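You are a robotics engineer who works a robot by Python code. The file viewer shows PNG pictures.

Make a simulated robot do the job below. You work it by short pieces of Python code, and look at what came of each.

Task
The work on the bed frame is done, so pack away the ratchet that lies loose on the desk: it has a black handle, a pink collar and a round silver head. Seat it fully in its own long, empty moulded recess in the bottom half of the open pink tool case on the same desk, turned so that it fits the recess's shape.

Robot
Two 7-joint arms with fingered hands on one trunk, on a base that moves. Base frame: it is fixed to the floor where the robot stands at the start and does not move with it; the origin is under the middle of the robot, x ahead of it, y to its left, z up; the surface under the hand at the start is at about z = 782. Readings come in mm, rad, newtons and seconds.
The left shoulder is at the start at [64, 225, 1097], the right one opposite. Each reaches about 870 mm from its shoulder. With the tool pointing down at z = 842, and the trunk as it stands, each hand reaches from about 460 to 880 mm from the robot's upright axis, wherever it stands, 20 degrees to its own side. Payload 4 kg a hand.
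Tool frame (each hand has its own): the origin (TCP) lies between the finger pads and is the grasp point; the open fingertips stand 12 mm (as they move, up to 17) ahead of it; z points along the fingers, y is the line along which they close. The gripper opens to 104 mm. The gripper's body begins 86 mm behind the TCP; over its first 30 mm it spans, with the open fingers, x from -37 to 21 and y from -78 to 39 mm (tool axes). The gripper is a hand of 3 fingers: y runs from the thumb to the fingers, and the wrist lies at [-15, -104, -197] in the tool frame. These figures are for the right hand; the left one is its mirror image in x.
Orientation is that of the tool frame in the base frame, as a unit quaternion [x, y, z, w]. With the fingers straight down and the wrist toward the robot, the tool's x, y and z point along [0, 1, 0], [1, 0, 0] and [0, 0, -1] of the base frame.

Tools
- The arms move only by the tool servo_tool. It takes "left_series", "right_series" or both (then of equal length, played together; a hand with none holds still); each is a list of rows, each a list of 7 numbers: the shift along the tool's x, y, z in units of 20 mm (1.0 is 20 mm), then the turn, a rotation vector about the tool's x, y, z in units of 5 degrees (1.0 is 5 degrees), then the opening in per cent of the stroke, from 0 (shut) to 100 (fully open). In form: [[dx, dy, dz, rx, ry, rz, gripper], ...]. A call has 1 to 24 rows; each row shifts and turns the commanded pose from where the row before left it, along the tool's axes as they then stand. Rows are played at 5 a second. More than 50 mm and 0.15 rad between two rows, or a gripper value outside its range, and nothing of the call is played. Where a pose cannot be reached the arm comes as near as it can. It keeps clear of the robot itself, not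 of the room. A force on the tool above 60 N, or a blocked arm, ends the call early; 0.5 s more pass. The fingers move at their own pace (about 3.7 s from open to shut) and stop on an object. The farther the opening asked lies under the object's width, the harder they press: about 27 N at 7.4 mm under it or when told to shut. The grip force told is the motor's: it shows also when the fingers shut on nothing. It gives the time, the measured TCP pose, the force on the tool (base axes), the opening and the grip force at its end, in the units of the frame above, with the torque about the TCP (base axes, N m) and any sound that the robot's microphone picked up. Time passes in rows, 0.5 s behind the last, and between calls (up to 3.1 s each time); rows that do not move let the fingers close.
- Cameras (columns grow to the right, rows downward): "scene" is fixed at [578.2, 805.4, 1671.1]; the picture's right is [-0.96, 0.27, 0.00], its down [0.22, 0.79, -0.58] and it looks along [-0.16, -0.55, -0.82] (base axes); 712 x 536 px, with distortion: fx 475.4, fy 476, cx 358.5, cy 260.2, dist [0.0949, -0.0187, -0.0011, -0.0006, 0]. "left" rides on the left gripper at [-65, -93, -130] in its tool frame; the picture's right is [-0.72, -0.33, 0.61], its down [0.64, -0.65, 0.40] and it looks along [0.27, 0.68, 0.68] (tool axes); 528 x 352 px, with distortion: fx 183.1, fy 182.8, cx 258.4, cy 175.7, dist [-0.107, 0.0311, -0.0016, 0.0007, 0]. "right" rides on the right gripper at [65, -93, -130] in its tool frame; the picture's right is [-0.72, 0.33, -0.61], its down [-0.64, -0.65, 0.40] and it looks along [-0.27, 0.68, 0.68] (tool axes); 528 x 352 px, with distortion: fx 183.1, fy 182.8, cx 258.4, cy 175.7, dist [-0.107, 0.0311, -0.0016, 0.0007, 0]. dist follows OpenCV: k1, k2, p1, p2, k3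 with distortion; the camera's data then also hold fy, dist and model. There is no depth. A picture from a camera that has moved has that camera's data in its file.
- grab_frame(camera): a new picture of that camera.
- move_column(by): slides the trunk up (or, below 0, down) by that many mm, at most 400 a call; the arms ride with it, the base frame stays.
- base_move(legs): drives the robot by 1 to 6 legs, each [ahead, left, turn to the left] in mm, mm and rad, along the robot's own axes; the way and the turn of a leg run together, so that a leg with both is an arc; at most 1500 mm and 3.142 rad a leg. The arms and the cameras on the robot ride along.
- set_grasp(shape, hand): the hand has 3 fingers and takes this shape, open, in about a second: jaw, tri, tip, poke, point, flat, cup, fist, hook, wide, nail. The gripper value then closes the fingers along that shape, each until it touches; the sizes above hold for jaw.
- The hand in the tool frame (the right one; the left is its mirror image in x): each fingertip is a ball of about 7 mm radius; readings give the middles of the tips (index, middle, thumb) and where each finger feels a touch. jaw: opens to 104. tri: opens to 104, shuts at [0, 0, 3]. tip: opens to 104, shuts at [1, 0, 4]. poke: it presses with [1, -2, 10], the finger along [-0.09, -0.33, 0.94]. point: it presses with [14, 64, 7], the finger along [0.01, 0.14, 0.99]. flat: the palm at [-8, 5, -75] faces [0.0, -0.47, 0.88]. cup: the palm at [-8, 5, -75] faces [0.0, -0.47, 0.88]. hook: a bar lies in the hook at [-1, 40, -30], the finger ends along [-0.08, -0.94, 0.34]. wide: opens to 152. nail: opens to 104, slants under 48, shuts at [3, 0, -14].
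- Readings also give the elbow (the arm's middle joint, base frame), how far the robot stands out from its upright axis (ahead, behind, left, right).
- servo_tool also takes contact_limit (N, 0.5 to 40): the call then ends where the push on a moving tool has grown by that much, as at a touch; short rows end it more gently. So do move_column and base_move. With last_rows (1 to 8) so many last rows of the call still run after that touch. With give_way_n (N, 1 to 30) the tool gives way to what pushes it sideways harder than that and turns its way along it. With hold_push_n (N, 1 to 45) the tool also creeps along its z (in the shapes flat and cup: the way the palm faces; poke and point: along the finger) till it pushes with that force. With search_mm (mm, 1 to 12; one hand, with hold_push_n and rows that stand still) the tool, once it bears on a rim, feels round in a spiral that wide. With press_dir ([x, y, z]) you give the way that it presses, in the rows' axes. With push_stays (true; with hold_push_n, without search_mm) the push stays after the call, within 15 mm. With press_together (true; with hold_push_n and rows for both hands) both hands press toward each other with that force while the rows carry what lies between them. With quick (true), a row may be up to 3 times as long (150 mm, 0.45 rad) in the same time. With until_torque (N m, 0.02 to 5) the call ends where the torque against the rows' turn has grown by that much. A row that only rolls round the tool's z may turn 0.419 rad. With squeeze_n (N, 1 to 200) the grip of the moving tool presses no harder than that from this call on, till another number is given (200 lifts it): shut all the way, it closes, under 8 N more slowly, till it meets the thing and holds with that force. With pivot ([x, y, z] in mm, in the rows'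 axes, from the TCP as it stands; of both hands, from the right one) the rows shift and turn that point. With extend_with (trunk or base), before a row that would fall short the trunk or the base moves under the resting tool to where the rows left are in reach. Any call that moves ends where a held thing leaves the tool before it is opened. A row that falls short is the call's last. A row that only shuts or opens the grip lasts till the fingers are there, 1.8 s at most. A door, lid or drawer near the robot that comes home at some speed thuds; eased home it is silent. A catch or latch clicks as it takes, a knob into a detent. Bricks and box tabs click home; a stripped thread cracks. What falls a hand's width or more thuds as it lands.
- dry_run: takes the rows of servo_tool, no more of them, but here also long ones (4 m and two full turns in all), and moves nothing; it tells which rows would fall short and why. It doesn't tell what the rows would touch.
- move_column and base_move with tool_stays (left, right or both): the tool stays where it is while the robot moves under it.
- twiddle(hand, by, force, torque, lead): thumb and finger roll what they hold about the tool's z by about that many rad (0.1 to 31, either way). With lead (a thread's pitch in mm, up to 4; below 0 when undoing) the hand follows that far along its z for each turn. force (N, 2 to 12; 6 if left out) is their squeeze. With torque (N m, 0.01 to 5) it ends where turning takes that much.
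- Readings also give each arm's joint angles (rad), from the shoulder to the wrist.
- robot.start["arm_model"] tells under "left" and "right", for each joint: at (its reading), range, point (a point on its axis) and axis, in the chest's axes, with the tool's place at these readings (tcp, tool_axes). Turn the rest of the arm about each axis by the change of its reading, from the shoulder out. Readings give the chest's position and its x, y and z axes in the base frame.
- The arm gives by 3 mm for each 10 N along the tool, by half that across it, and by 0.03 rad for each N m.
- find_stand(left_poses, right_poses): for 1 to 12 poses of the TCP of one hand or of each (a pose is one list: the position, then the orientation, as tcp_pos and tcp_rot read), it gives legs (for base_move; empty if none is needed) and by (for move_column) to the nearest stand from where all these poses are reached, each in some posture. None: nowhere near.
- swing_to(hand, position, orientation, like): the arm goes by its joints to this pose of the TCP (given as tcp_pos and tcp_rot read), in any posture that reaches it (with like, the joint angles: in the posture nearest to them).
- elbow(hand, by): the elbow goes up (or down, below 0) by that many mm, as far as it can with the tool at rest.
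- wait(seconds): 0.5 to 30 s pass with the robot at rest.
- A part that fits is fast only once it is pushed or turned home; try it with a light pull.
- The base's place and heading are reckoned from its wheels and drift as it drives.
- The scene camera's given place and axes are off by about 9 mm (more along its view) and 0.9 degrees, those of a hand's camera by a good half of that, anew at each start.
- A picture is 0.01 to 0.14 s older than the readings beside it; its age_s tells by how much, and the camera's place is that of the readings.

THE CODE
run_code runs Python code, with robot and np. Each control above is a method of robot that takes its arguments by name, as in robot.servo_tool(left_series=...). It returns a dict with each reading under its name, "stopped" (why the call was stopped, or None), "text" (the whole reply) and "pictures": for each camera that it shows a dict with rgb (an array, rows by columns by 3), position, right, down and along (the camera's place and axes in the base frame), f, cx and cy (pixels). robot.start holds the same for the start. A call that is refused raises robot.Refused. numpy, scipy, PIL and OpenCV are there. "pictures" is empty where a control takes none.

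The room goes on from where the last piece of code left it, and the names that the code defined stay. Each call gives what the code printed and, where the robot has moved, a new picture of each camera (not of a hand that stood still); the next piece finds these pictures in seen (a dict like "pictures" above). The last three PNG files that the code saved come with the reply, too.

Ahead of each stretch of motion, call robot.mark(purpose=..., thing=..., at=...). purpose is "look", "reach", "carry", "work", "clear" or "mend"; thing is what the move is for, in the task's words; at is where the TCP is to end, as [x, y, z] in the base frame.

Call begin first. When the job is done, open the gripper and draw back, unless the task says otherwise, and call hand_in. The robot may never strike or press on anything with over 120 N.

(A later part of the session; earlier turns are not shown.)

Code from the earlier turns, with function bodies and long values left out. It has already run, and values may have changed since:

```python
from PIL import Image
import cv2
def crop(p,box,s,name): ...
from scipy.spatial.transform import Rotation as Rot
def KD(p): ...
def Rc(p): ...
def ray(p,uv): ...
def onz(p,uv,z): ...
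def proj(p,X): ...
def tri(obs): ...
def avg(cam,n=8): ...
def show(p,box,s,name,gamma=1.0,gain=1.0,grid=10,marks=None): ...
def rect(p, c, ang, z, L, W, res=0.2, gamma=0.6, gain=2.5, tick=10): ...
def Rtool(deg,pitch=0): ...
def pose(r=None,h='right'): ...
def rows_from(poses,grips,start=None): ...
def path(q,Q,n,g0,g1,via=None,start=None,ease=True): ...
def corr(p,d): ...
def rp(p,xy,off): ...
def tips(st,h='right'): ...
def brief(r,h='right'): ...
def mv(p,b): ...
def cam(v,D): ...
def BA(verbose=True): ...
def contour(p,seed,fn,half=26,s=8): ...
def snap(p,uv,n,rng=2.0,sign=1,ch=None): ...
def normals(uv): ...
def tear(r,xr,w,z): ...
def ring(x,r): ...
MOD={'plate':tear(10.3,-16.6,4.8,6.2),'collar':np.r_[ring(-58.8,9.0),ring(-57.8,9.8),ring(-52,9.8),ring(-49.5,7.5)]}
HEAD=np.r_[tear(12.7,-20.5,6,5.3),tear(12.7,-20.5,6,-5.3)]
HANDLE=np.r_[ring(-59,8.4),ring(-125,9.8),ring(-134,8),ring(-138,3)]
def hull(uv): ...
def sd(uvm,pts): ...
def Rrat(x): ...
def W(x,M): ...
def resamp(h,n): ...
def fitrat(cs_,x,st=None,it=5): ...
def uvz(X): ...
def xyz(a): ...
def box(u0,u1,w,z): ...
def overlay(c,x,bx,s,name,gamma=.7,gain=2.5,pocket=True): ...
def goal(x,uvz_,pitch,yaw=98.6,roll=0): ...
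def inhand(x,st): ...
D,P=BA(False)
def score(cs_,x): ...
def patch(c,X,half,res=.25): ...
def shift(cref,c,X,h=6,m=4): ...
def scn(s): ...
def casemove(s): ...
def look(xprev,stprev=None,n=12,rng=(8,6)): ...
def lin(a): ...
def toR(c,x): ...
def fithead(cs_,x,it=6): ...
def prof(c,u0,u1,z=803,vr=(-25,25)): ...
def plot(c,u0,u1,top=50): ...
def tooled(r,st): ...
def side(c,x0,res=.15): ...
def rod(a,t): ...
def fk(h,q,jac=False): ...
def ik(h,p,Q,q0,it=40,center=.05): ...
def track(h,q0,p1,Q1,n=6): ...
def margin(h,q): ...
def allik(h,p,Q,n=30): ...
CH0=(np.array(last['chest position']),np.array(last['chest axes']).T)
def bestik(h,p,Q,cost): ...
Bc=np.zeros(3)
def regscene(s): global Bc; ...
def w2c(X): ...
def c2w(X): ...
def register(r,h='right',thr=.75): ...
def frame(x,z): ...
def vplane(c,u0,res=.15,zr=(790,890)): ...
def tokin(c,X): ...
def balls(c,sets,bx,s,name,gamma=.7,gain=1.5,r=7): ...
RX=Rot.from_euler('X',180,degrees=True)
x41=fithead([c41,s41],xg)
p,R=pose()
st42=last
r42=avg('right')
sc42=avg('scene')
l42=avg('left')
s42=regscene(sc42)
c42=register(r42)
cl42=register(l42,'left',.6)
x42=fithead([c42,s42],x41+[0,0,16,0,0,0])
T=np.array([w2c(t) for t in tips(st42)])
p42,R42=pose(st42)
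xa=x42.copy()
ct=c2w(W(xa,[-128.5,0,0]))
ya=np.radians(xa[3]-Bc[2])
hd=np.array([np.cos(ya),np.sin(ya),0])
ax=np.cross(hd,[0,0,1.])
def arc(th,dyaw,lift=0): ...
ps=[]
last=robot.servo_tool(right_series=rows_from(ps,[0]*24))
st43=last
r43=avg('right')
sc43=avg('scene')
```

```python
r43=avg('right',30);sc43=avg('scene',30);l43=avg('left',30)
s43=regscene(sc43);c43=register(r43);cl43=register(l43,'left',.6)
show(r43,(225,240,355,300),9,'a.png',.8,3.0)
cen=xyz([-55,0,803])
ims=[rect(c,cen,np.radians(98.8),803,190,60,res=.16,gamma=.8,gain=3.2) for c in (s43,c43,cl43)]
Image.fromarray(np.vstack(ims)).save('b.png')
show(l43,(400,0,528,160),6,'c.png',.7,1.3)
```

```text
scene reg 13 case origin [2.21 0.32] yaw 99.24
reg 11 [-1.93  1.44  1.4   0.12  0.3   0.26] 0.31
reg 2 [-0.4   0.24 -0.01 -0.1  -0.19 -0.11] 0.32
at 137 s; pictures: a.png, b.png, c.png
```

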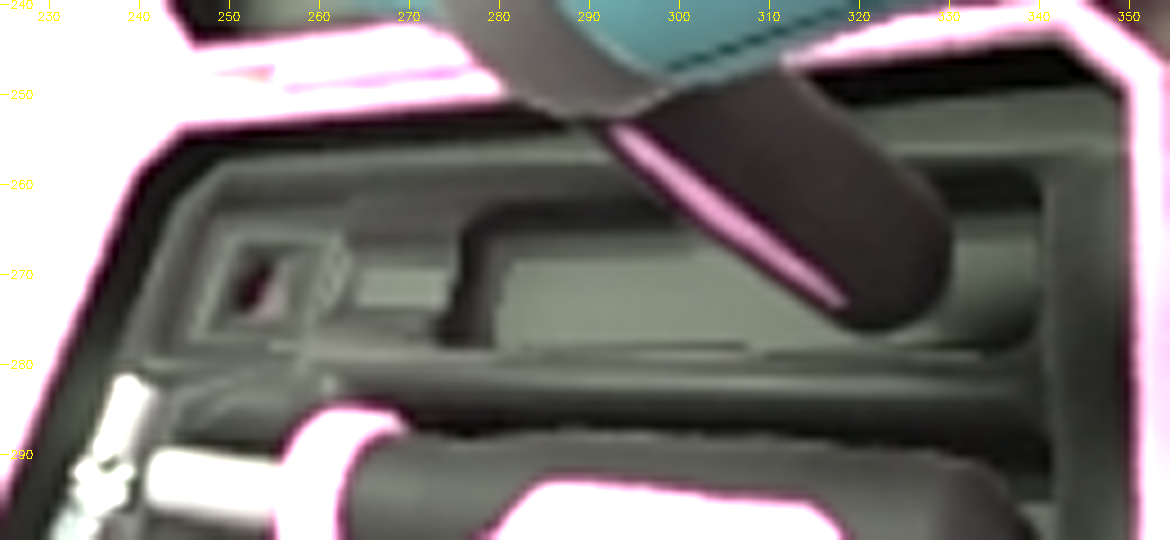

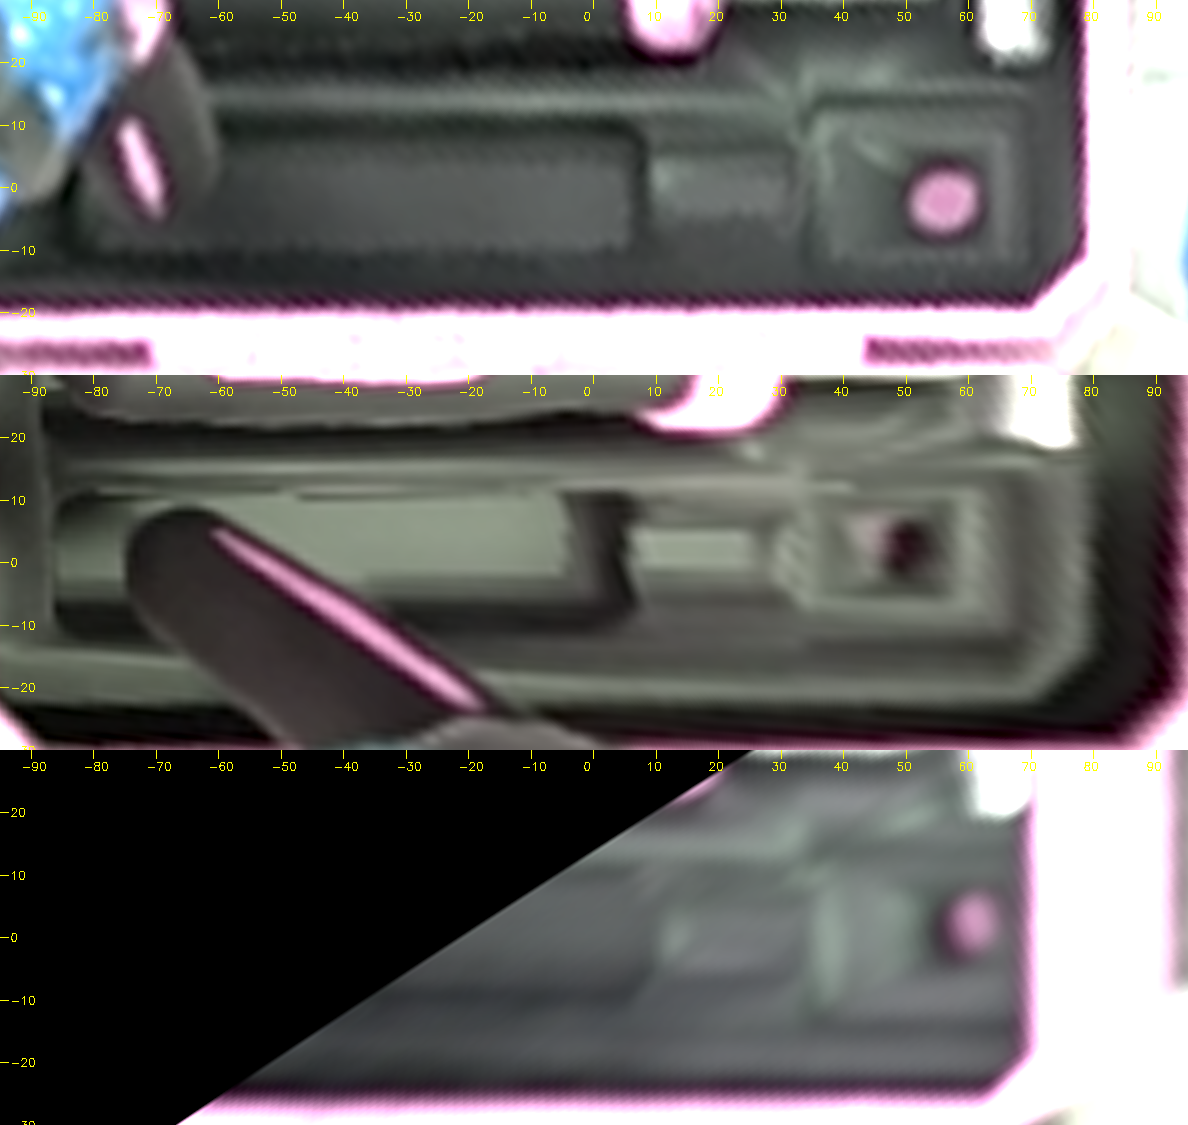

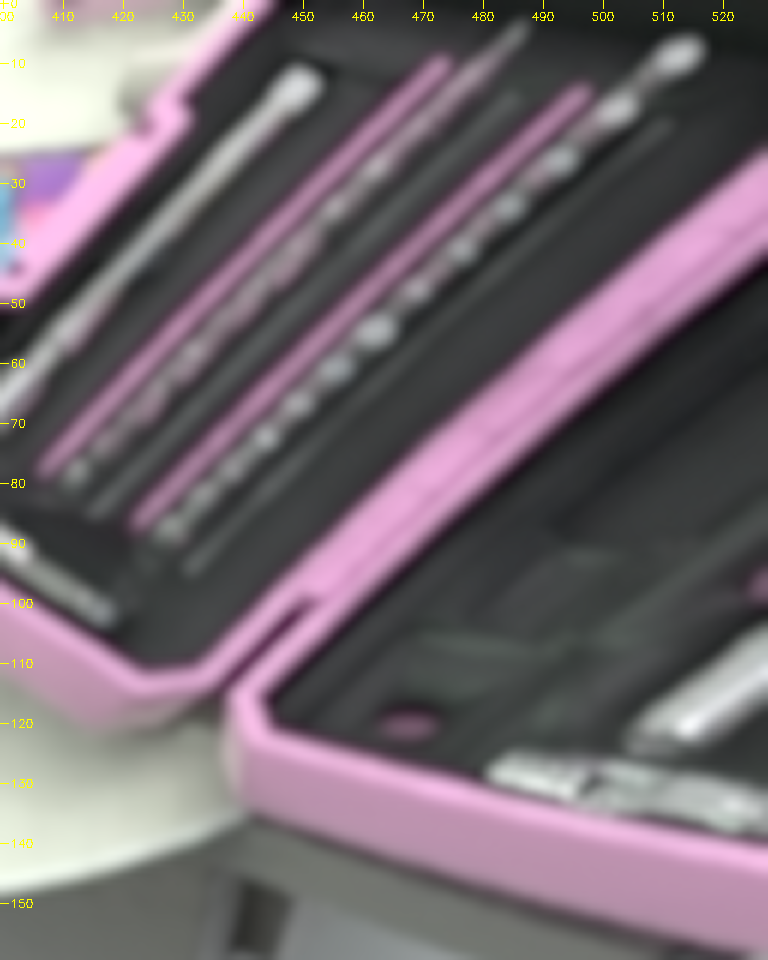

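```python
p43,R43=pose(st43)
# ratchet in the right tool
def xw(x): return c2w(x[:3]),Rot.from_rotvec([0,0,-np.radians(Bc[2])])*Rrat(x)
def xc(a,A): return np.r_[w2c(a),(Rot.from_rotvec([0,0,np.radians(Bc[2])])*A).as_euler('ZYX',degrees=True)]
a,A=xw(xa); hR=(R42.inv().apply(a-p42),R42.inv()*A); print(hR[0],(RX*hR[1]).as_euler('ZYX',degrees=True), hR[0]+hR[1].apply([-30,0,0]))
x43=xc(p43+R43.apply(hR[0]),R43*hR[1])
c43k=mv(corr(corr(r43,D['right']),np.array([.5,.8,.45,-.1,0,.18])),Bc)
overlay(c43k,x43,np.array([200,160,380,300]),6,'a.png',pocket=False);overlay(s43,x43,np.array([410,360,480,420]),12,'b.png',pocket=False,gain=1.8)
CH=(CH0[0]+[0,0,150],CH0[1])
def leftfor(pR,RR,roll=-6,gx=-76,gz=2.2):
    a=pR+RR.apply(hR[0]);A=RR*hR[1]
    RL=A*Rot.from_euler('X',roll,degrees=True)
    return a+A.apply([gx,0,0])-RL.apply([0,0,gz]),RL
for c in ([440,520,1020],[470,490,1020],[420,480,1030],[400,540,1040]):
  for yaw in (101,110,120,130):
    RR=Rot.from_rotvec([0,0,np.radians(yaw-101)])*R43
    q=np.array(st43['right_joint angles']);mx=0
    for t in np.linspace(0,1,25)[1:]:
        q2,e=ik('right',(1-t)*(p43+[0,0,150])+t*np.array(c),(Rot.from_rotvec([0,0,np.radians(yaw-101)*t])*R43).as_matrix(),q,20,0.0);mx=max(mx,abs(q2-q).max());q=q2
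    pL,RL=leftfor(np.array(c,float),RR)
    ql,e=ik('left',pL,RL.as_matrix(),[1.25,0.95,-1.96,1.74,-2.33,-0.86,1.92],60,.05)
    print(c,yaw,q,round(mx,2),'|',ql,round(e,3),round(margin('left',ql),2),fk('left',ql)[2][[3,5]].round().ravel())
for px in ((300,350),(365,345),(330,400),(350,470),(300,470),(262,268),(310,258),(418,340)): print(px,onz(scn(sc43),px,800).round())
```

```text
[29.35 -0.33  0.04] [-0.42 -1.91 14.57] [-0.64 -0.55  1.04]
[440, 520, 1020] 101 [ 0.55  1.01 -0.99  1.95  0.19  0.1   2.28] 0.02 | [ 1.31  0.69 -2.04  1.29 -2.59 -1.35  2.17] 0.0 0.27 [ 315.  874. 1203.  485.  737.  966.]
[440, 520, 1020] 110 [ 0.74  1.04 -1.18  1.84  0.21  0.31  2.35] 0.03 | [ 1.28  0.78 -2.01  1.45 -2.5  -1.17  2.07] 0.0 0.36 [ 304.  899. 1206.  450.  741.  966.]
[440, 520, 1020] 120 [ 0.91  1.02 -1.34  1.69  0.17  0.54  2.43] 0.03 | [ 1.23  0.85 -1.95  1.61 -2.38 -0.99  1.92] 0.0 0.48 [ 289.  923. 1200.  412.  740.  966.]
[440, 520, 1020] 130 [ 1.03  0.95 -1.44  1.53  0.12  0.77  2.51] 0.04 | [ 1.13  0.91 -1.85  1.75 -2.22 -0.82  1.72] 0.0 0.64 [ 270.  944. 1184.  374.  732.  966.]
[470, 490, 1020] 101 [ 0.62  1.05 -1.03  1.85  0.21  0.22  2.32] 0.03 | [ 1.31  0.58 -2.02  1.12 -2.57 -1.38  2.24] 0.001 0.3 [ 325.  839. 1189.  515.  707.  966.]
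[470, 490, 1020] 110 [ 0.79  1.06 -1.21  1.72  0.2   0.43  2.4 ] 0.03 | [ 1.29  0.67 -1.99  1.31 -2.48 -1.19  2.13] 0.0 0.38 [ 317.  866. 1195.  480.  711.  966.]
[470, 490, 1020] 120 [ 0.94  1.02 -1.35  1.56  0.15  0.67  2.48] 0.04 | [ 1.24  0.75 -1.92  1.48 -2.36 -0.99  1.98] 0.0 0.5 [ 304.  893. 1192.  442.  710.  966.]
[470, 490, 1020] 130 [ 1.04  0.94 -1.44  1.38  0.1   0.9   2.54] 0.05 | [ 1.15  0.81 -1.82  1.63 -2.21 -0.81  1.77] 0.0 0.66 [ 288.  915. 1177.  404.  702.  966.]
[420, 480, 1030] 101 [ 0.47  1.14 -0.93  2.03  0.2   0.16  2.3 ] 0.02 | [ 1.34  0.67 -2.02  1.4  -2.56 -1.23  2.14] 0.0 0.3 [ 320.  865. 1209.  465.  697.  976.]
[420, 480, 1030] 110 [ 0.67  1.17 -1.13  1.92  0.2   0.37  2.36] 0.03 | [ 1.3   0.75 -1.98  1.55 -2.46 -1.06  2.02] 0.001 0.4 [ 309.  890. 1207.  430.  702.  976.]
[420, 480, 1030] 120 [ 0.85  1.15 -1.3   1.78  0.15  0.59  2.45] 0.04 | [ 1.22  0.82 -1.9   1.7  -2.32 -0.88  1.85] 0.0 0.54 [ 294.  913. 1196.  392.  700.  976.]
[420, 480, 1030] 130 [ 0.98  1.08 -1.41  1.63  0.09  0.8   2.51] 0.05 | [ 1.1   0.87 -1.78  1.83 -2.15 -0.71  1.61] 0.001 0.69 [ 273.  934. 1171.  354.  692.  976.]
[400, 540, 1040] 101 [ 0.48  1.01 -0.94  2.12  0.17 -0.04  2.26] 0.02 | [ 1.35  0.84 -2.06  1.53 -2.61 -1.27  2.11] 0.0 0.25 [ 301.  910. 1230.  445.  757.  986.]
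[400, 540, 1040] 110 [ 0.68  1.07 -1.13  2.02  0.22  0.17  2.31] 0.02 | [ 1.31  0.92 -2.03  1.67 -2.52 -1.11  2.01] 0.001 0.34 [ 286.  933. 1228.  410.  762.  987.]
[400, 540, 1040] 120 [ 0.89  1.07 -1.31  1.89  0.2   0.4   2.4 ] 0.03 | [ 1.23  0.99 -1.97  1.81 -2.39 -0.94  1.85] 0.0 0.48 [ 269.  955. 1220.  372.  760.  986.]
[400, 540, 1040] 130 [ 1.03  1.02 -1.44  1.74  0.14  0.63  2.48] 0.04 | [ 1.12  1.04 -1.86  1.93 -2.22 -0.79  1.64] 0.0 0.58 [ 247.  975. 1201.  334.  752.  986.]
(300, 350) [573. 392. 800.]
(365, 345) [445. 417. 800.]
(330, 400) [539. 506. 800.]
(350, 470) [535. 631. 800.]
(300, 470) [617. 607. 800.]
(262, 268) [614. 176. 800.]
(310, 258) [505. 178. 800.]
(418, 340) [339. 436. 800.]
at 137 s; pictures: a.png, b.png
```

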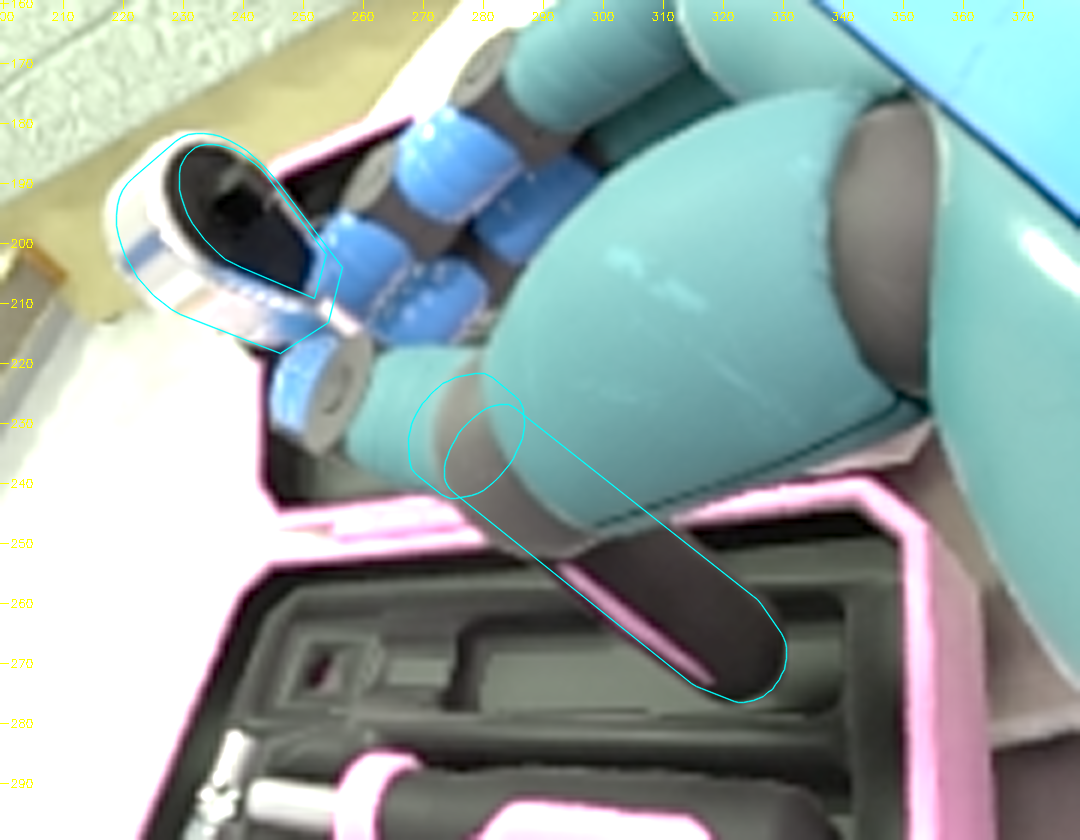

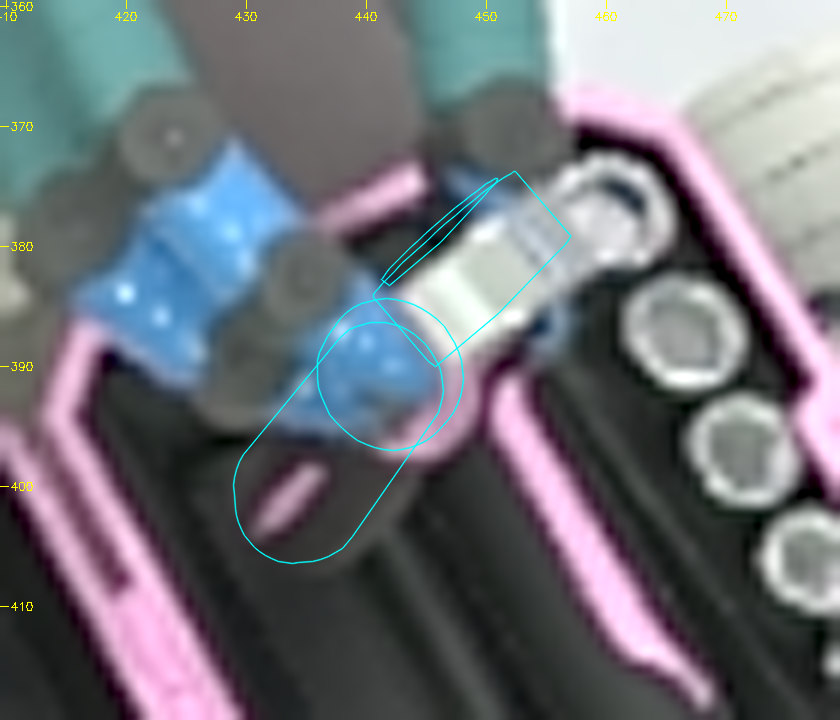

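```python
cH=np.array([460,500,1020.]);RH=Rot.from_rotvec([0,0,np.radians(17)])*R43
robot.mark(purpose='carry',thing='ratchet',at=list(map(float,cH)))
last=robot.move_column(by=150); brief(last)
if last['stopped'] is None and last['right_finger_gap']>5:
    rows=path(cH,RH,14,0,0); d=robot.dry_run(right_series=rows); print(d['text'])
    if 'every row' in d['text']:
        last=robot.servo_tool(right_series=rows); print(last['text'])
st44=last; r44=avg('right');sc44=avg('scene');l44=avg('left')
show(r44,(160,120,420,330),4,'a.png',.7,1.5)
pL,RL=leftfor(*pose(st44))
ql0=np.array(st44['left_joint angles'])
ql,e=ik('left',pL+RL.apply([0,0,-80]),RL.as_matrix(),[1.25,0.95,-1.96,1.74,-2.33,-0.86,1.92],60,.05);print(pL,ql,e)
for t in np.linspace(0,1,21):
    a,A,pts=fk('left',ql0+(ql-ql0)*t);print(round(t,2),a.round(),'cam',(a+A@[-65,-93,-130]).round(),'wrist',pts[5].round(),'elb',pts[3].round(),round(np.linalg.norm(a-pL)))
```

```text
stopped: None
clock: 139.7
right_tcp_pos: [357.3, 573.7, 1059.0]
right_tcp_rot: [0.493, 0.571, 0.435, -0.491]
right_contact_force: [-0.1, 0.0, -1.7]
right_torque: [0.02, -0.01, 0.01]
right_finger_gap: 7.3
right_gripper_force: 17.0
right_shape: jaw
right_fingertips: [[4.9, 8.9, 3.5], [-11.6, 9.6, 3.3], [-0.2, -10.3, 1.9]]
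right_touch: [[4.9, 4.3, 2.8], [-11.0, 6.2, 2.9], [-0.4, -4.3, 2.7]]
right_joint angles: [0.408, 0.946, -0.909, 2.288, 0.127, -0.229, 2.229]
right_elbow: [140.2, 71.8, 1068.7]
robot x, y, heading: [-62.1, 529.8, 0.007]
stands out: [474.0, 318.0, 600.0, 534.0]
every row is in reach
right fingertips at the last pose, as now bent (base frame): [[464.0, 507.0, 1027.0], [466.0, 505.0, 1011.0], [448.0, 497.0, 1021.0]]
clock: 143.0
left_tcp_pos: [311.3, 957.0, 1140.4]
left_tcp_rot: [0.705, 0.71, -0.001, 0.0]
left_contact_force: [-1.0, -0.2, 0.1]
left_torque: [-0.05, 0.02, 0.02]
left_finger_gap: 103.6
left_gripper_force: 0.0
left_shape: jaw
left_fingertips: [[-6.0, 57.7, 2.9], [10.5, 58.7, 3.6], [0.0, -59.3, 2.2]]
left_joint angles: [-0.312, 1.185, 0.846, 2.318, 1.379, -1.6, 0.375]
left_elbow: [-41.6, 1062.1, 1151.9]
right_tcp_pos: [459.1, 500.1, 1022.8]
right_tcp_rot: [0.407, 0.635, 0.361, -0.549]
right_contact_force: [-0.4, 0.1, -1.5]
right_torque: [-0.03, 0.02, 0.01]
right_finger_gap: 7.8
right_gripper_force: 17.3
right_shape: jaw
right_fingertips: [[4.9, 8.9, 3.5], [-11.2, 9.5, 3.4], [2.1, -10.3, 1.6]]
right_touch: [[5.8, 5.2, 3.0], [-10.8, 3.8, 3.0], [1.1, -4.5, 1.2]]
right_joint angles: [0.89, 1.054, -1.306, 1.67, 0.166, 0.564, 2.45]
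right_elbow: [226.6, 76.9, 1168.7]
right joints allow a turn about the tool's z of: [0.873, -1.745]
trunk travel left (down, up): [-662.0, 278.0]
robot x, y, heading: [-62.1, 529.8, 0.007]
stands out: [597.0, 318.0, 599.0, 527.0]
chest position: [-60.3, 532.0, 1246.6]
chest axes: [[1.0, 0.0063, -0.0019], [-0.0063, 1.0, -0.0007], [0.0019, 0.0007, 1.0]]
[459.18 498.29 976.04] [ 1.22  0.95 -2.01  1.64 -2.46 -1.09  1.94] 0.0003145465147341352
0.0 [ 307.  956. 1142.] cam [ 215.  890. 1272.] wrist [ 203.  970. 1339.] elb [ -42. 1059. 1151.] 510
0.05 [ 340.  973. 1125.] cam [ 251.  893. 1249.] wrist [ 228.  968. 1318.] elb [ -25. 1058. 1141.] 512
0.1 [ 370.  988. 1109.] cam [ 287.  893. 1226.] wrist [ 253.  962. 1297.] elb [  -7. 1056. 1133.] 515
0.15 [ 400. 1000. 1095.] cam [ 321.  891. 1202.] wrist [ 277.  952. 1276.] elb [  11. 1053. 1125.] 519
0.2 [ 429. 1009. 1085.] cam [ 352.  886. 1179.] wrist [ 300.  939. 1254.] elb [  30. 1049. 1120.] 523
0.25 [ 457. 1013. 1079.] cam [ 382.  879. 1158.] wrist [ 321.  922. 1232.] elb [  49. 1045. 1115.] 525
0.3 [ 484. 1012. 1078.] cam [ 408.  869. 1138.] wrist [ 341.  903. 1211.] elb [  68. 1041. 1112.] 524
0.35 [ 510. 1005. 1082.] cam [ 431.  856. 1120.] wrist [ 357.  882. 1190.] elb [  86. 1035. 1110.] 520
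0.4 [ 535.  991. 1090.] cam [ 452.  840. 1104.] wrist [ 371.  860. 1168.] elb [ 105. 1030. 1110.] 511
0.45 [ 558.  969. 1102.] cam [ 469.  821. 1090.] wrist [ 382.  837. 1147.] elb [ 123. 1024. 1111.] 497
0.5 [ 577.  939. 1117.] cam [ 482.  800. 1077.] wrist [ 391.  816. 1126.] elb [ 141. 1017. 1114.] 477
0.55 [ 592.  901. 1131.] cam [ 491.  777. 1065.] wrist [ 396.  796. 1106.] elb [ 158. 1011. 1118.] 451
0.6 [ 601.  855. 1144.] cam [ 496.  753. 1052.] wrist [ 399.  778. 1085.] elb [ 174. 1004. 1123.] 419
0.65 [ 602.  804. 1153.] cam [ 497.  730. 1038.] wrist [ 400.  763. 1065.] elb [ 190.  997. 1130.] 381
0.7 [ 595.  749. 1154.] cam [ 493.  708. 1022.] wrist [ 400.  752. 1045.] elb [ 204.  989. 1138.] 337
0.75 [ 580.  695. 1147.] cam [ 485.  690. 1003.] wrist [ 399.  746. 1026.] elb [ 218.  982. 1147.] 287
0.8 [ 556.  644. 1130.] cam [474. 677. 982.] wrist [ 397.  744. 1008.] elb [ 231.  975. 1157.] 233
0.85 [ 525.  602. 1102.] cam [462. 672. 958.] wrist [396. 747. 992.] elb [ 243.  968. 1169.] 176
0.9 [ 490.  572. 1064.] cam [449. 677. 934.] wrist [395. 756. 979.] elb [ 254.  961. 1182.] 119
0.95 [ 453.  559. 1018.] cam [437. 692. 910.] wrist [396. 770. 968.] elb [ 264.  954. 1196.] 74
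1.0 [416. 565. 968.] cam [428. 718. 889.] wrist [398. 788. 961.] elb [ 273.  948. 1211.] 80
at 143 s; pictures: scene, right, left, a.png
```

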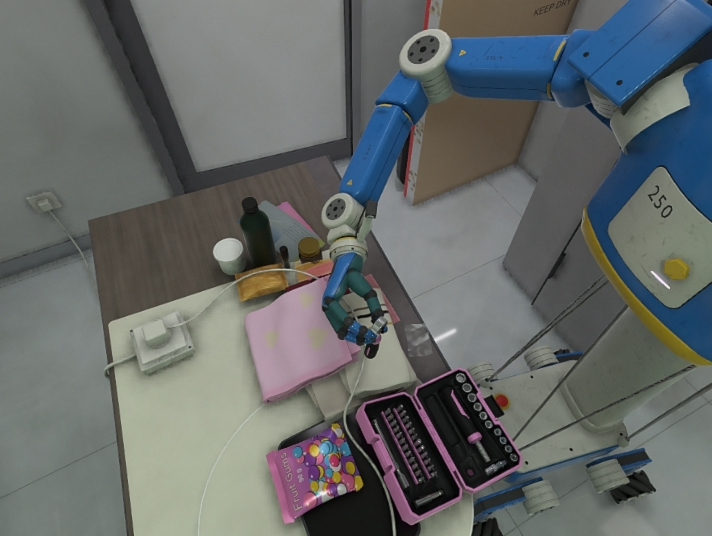

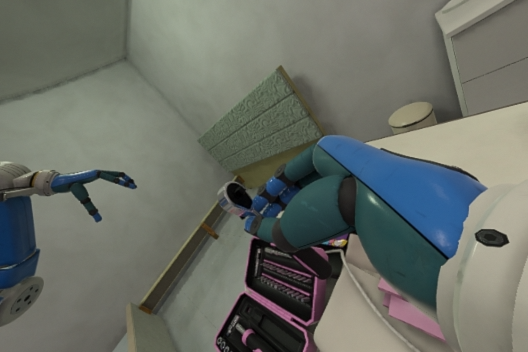

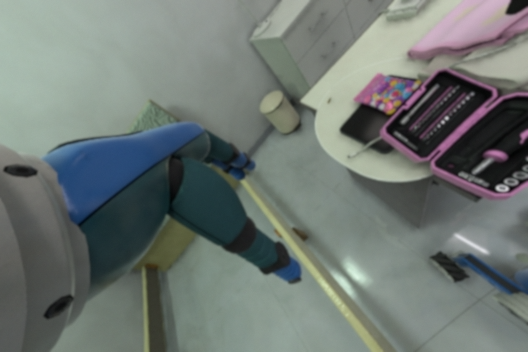

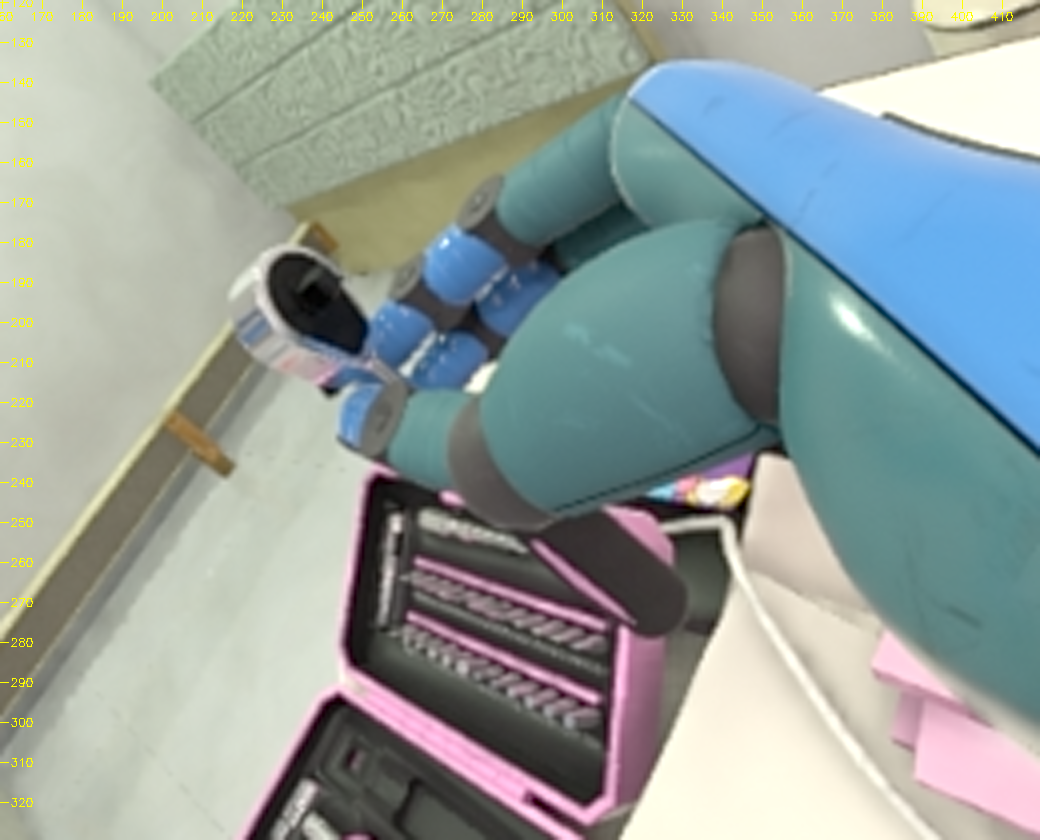

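```python
pre=pL+RL.apply([0,0,-100])+[0,0,5]
ql,e=ik('left',pre,RL.as_matrix(),ql,60,.05)
pR,RR=pose(st44)
obs=pR+RR.apply([[45,0,0],[30,13,5],[30,-13,5],[0,0,10],[-50,0,10],[-110,0,10],[5,30,0],[5,50,-25],[0,-30,-5],[0,-50,-30]])
print(min(np.linalg.norm((lambda a,A,_:a+np.array([[0,-62,3],[-6,62,3],[11,62,3],[0,72,-20]])@A.T)(*fk('left',ql0+(ql-ql0)*t))[:,None]-obs,axis=2).min() for t in np.linspace(0,1,101)))
robot.mark(purpose='reach',thing='ratchet',at=list(map(float,pL)))
try:
    last=robot.swing_to(hand='left',position=list(map(float,pre)),orientation=list(map(float,RL.as_quat())),like=list(map(float,ql)));print(last['text'])
except robot.Refused as ex: print('refused',ex)
st45=last; r45=avg('right',16);sc45=avg('scene',16);l45=avg('left',16)
show(l45,(140,40,400,300),4,'a.png',.7,1.3)
```

```text
32.83892938793821
clock: 149.4
left_tcp_pos: [405.9, 581.7, 970.7]
left_tcp_rot: [0.59, -0.316, 0.65, 0.36]
left_contact_force: [-0.7, 0.4, 0.5]
left_torque: [-0.02, 0.0, 0.04]
left_finger_gap: 103.6
left_gripper_force: 0.2
left_shape: jaw
left_fingertips: [[-6.0, 57.7, 2.9], [10.5, 58.7, 3.6], [0.0, -59.3, 2.2]]
left_joint angles: [1.213, 1.011, -2.018, 1.703, -2.489, -1.089, 1.918]
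left_elbow: [262.6, 967.4, 1218.0]
right_tcp_pos: [458.1, 498.2, 1022.8]
right_tcp_rot: [0.406, 0.635, 0.36, -0.55]
right_contact_force: [-0.7, -1.0, -0.4]
right_torque: [-0.02, -0.01, 0.01]
right_finger_gap: 7.6
right_gripper_force: 16.6
right_shape: jaw
right_fingertips: [[4.9, 8.9, 3.5], [-10.4, 10.8, 3.3], [0.3, -9.2, 2.5]]
right_touch: [[5.9, 4.7, 3.0], [-11.1, 5.4, 3.1], [1.1, -4.7, 2.1]]
right_joint angles: [0.888, 1.056, -1.304, 1.676, 0.168, 0.562, 2.449]
right_elbow: [225.6, 77.5, 1166.7]
trunk travel left (down, up): [-662.0, 278.0]
robot x, y, heading: [-62.1, 529.8, 0.007]
stands out: [597.0, 318.0, 512.0, 528.0]
chest position: [-59.6, 531.7, 1247.2]
chest axes: [[1.0, 0.0063, -0.0028], [-0.0063, 1.0, 0.0], [0.0028, 0.0, 1.0]]
at 149 s; pictures: scene, left, a.png
```

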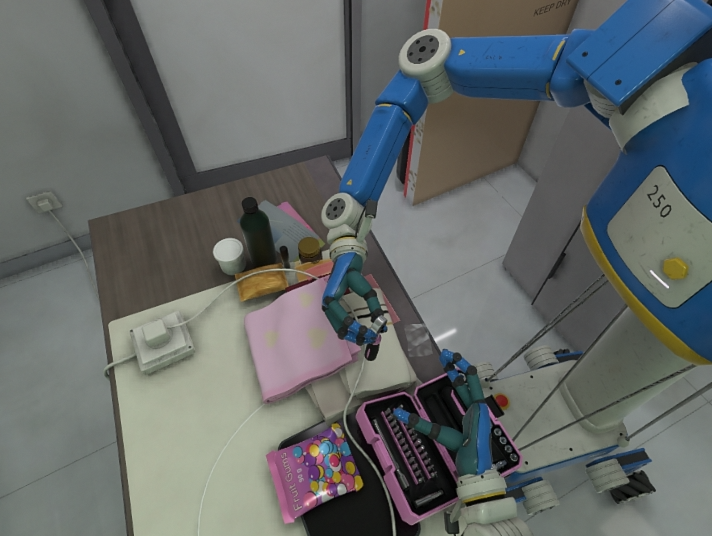

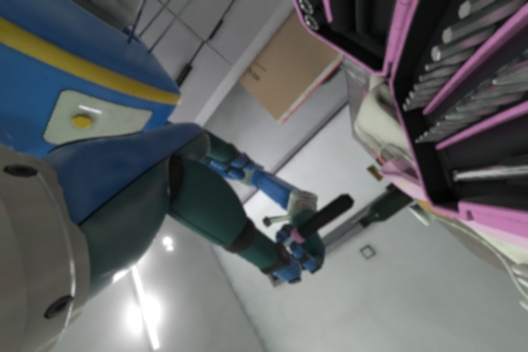

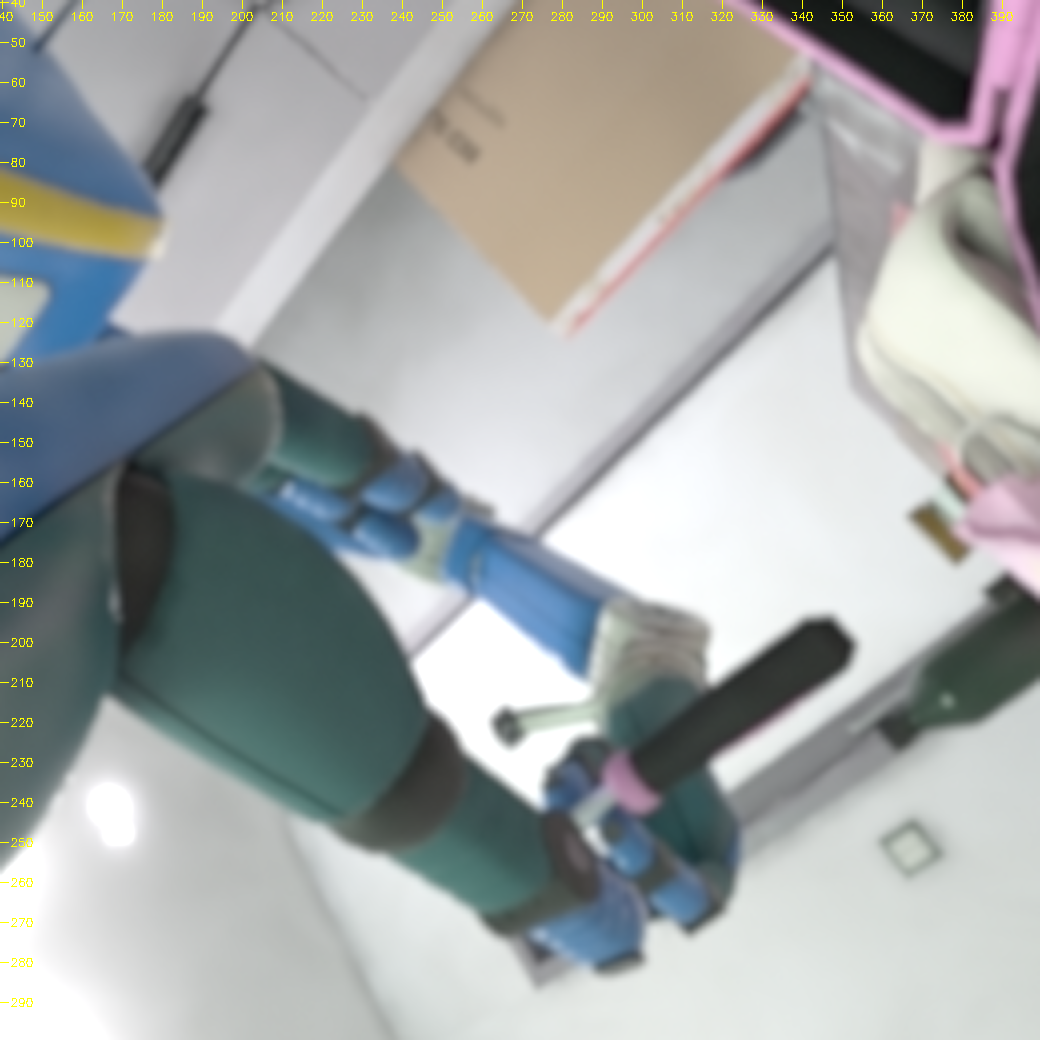

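```python
dRk=np.array([.5,.8,.45,-.1,0,.18])
def kcam(r,h): return corr(r,D[h])
def ov(c,a,A,sets,bx,s,name,gain=1.5,gamma=.7):
    balls(c,sets,bx,s,name,gain=gain,gamma=gamma);im=np.array(Image.open(name))
    for M in (*MOD.values(),HEAD,HANDLE):
        uv=hull(proj(c,a+A.apply(M)));cv2.polylines(im,[np.round((uv-np.array(bx[:2])+.5)*s).astype(np.int32)],True,(0,255,255),1,cv2.LINE_AA)
    Image.fromarray(im).save(name)
pR,RR=pose(st45);a,A=pR+RR.apply(hR[0]),RR*hR[1]
S=[(tips(st45),(255,80,0)),(tips(st45,'left'),(0,255,0))]
ov(kcam(r45,'right'),a,A,S,(180,150,360,330),6,'a.png');ov(scn(sc45),a,A,S,(330,300,480,440),8,'b.png');ov(kcam(l45,'left'),a,A,S,(220,150,370,300),7,'c.png',1.2)
print(D)
```

```text
{'right': array([-0.27, -6.88,  2.19, -0.49, -0.79,  0.38]), 'scene': array([-4.43, -4.2 , -6.71,  0.1 ,  0.31,  0.18]), 'left': array([ 2.48,  3.1 ,  3.81,  0.09,  0.22, -0.28]), 'base': array([-7.66,  2.87,  0.26])}
at 149 s; pictures: a.png, b.png, c.png
```

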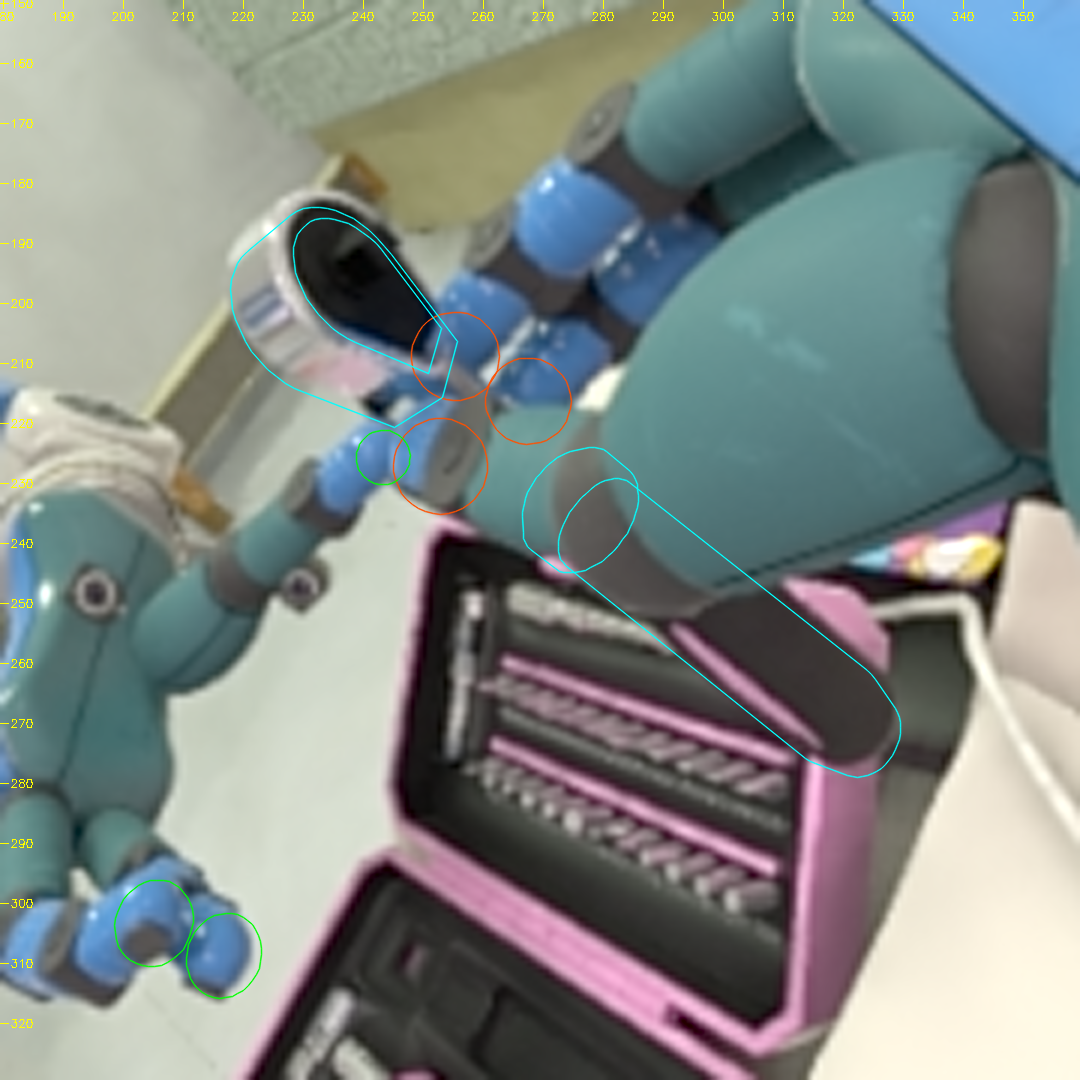

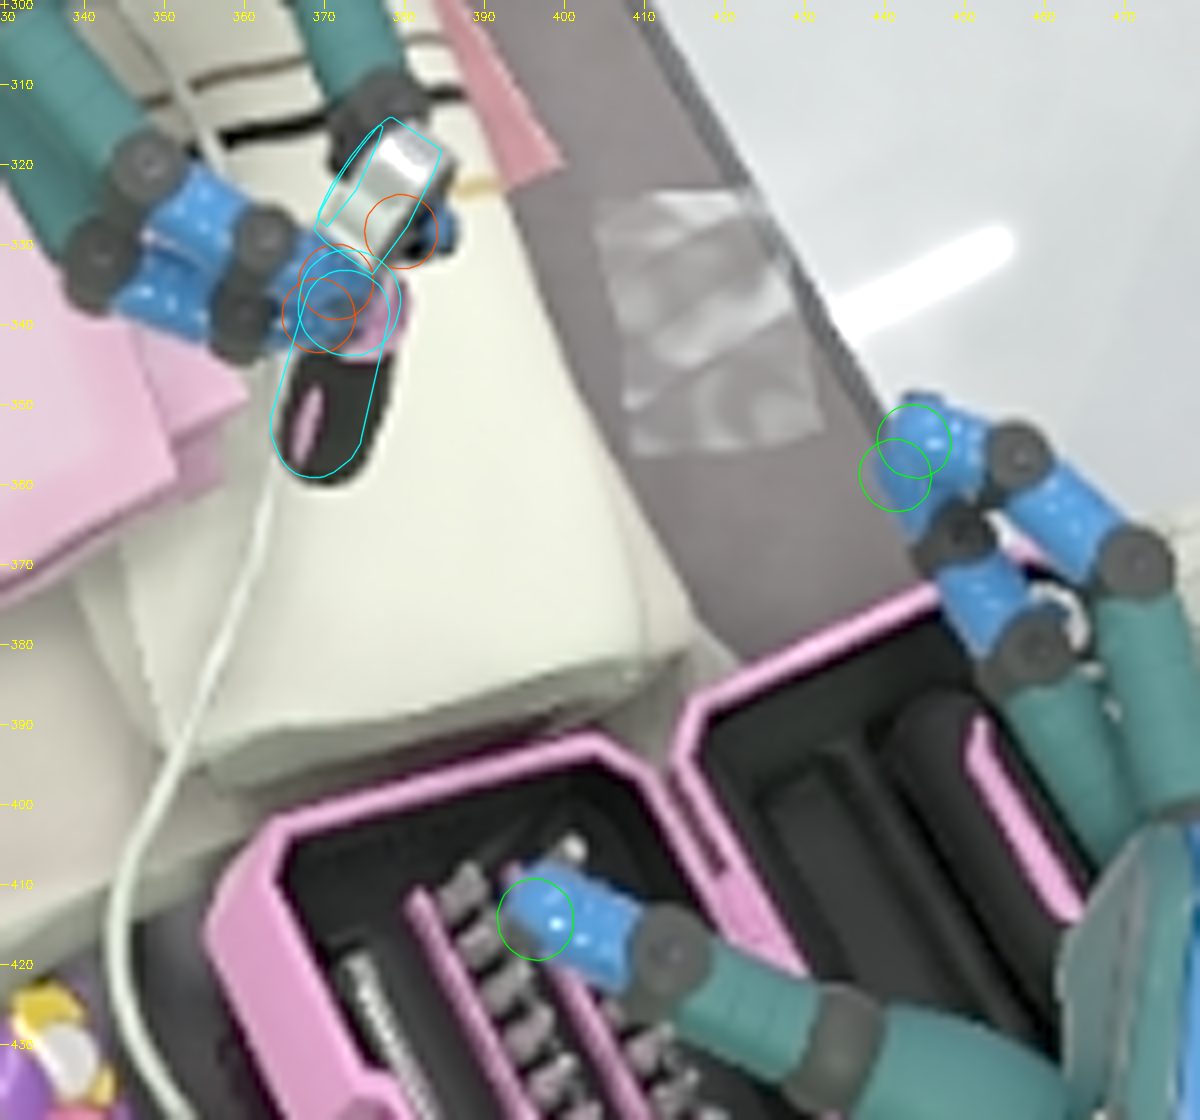

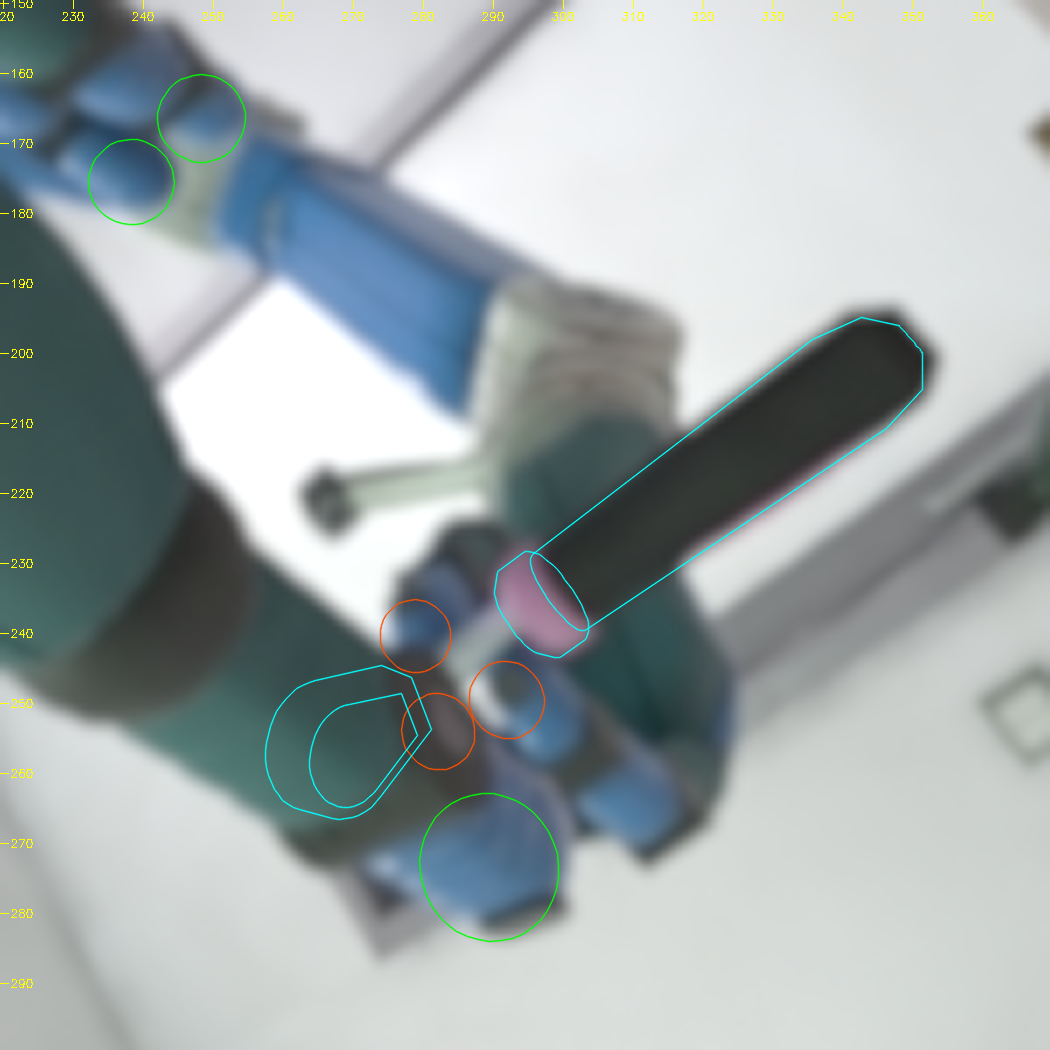

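```python
pL,RL=leftfor(*pose(st45))
pL2=pL+RL.apply([0,0,-2.5])
last=robot.servo_tool(left_series=path(pL2,RL,14,60,32,start=pose(last,'left')),squeeze_n=22);print(last['text'])
st46=last; r46=avg('right',16);sc46=avg('scene',16);l46=avg('left',16)
pR,RR=pose(st46);a,A=pR+RR.apply(hR[0]),RR*hR[1]
print(pL2, A.inv().apply(tips(st46,'left')-a))
S=[(tips(st46),(255,80,0)),(tips(st46,'left'),(0,255,0))]
ov(kcam(r46,'right'),a,A,S,(200,170,340,310),7,'a.png');ov(scn(sc46),a,A,S,(335,305,415,385),13,'b.png');ov(kcam(l46,'left'),a,A,S,(190,130,380,300),6,'c.png',1.2)
```

```text
clock: 152.5
left_tcp_pos: [456.0, 498.3, 976.5]
left_tcp_rot: [0.589, -0.316, 0.65, 0.361]
left_contact_force: [0.1, 0.7, -0.7]
left_torque: [0.0, 0.01, -0.01]
left_finger_gap: 34.1
left_gripper_force: 0.0
left_shape: jaw
left_fingertips: [[-5.8, 24.8, 4.7], [11.4, 24.6, 4.1], [-0.4, -23.8, 2.8]]
left_joint angles: [1.251, 0.791, -1.937, 1.538, -2.402, -1.011, 1.984]
left_elbow: [298.5, 906.2, 1198.2]
right_tcp_pos: [458.2, 497.7, 1022.8]
right_tcp_rot: [0.406, 0.635, 0.36, -0.55]
right_contact_force: [0.2, 0.7, -1.4]
right_torque: [0.01, 0.02, 0.03]
right_finger_gap: 8.2
right_gripper_force: 17.4
right_shape: jaw
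right_fingertips: [[5.6, 8.3, 2.1], [-10.4, 10.8, 3.3], [0.3, -9.2, 2.5]]
right_touch: [[7.2, 5.5, 3.5], [-10.3, 4.9, 2.8], [0.7, -6.0, 2.3]]
right_joint angles: [0.888, 1.056, -1.304, 1.676, 0.168, 0.562, 2.449]
right_elbow: [225.6, 77.5, 1166.7]
left joints allow a turn about the tool's z of: [1.745, -1.571]
trunk travel left (down, up): [-662.0, 278.0]
robot x, y, heading: [-62.1, 529.8, 0.007]
stands out: [597.0, 318.0, 452.0, 529.0]
chest position: [-60.4, 531.6, 1245.5]
chest axes: [[1.0, 0.0063, -0.0031], [-0.0063, 1.0, 0.0005], [0.0031, -0.0005, 1.0]]
[456.77 498.51 975.79] [[-80.94  25.2   -3.3 ]
 [-63.74  24.88  -3.94]
 [-75.68 -23.34  -0.06]]
at 152 s; pictures: scene, left, a.png, b.png, c.png
```

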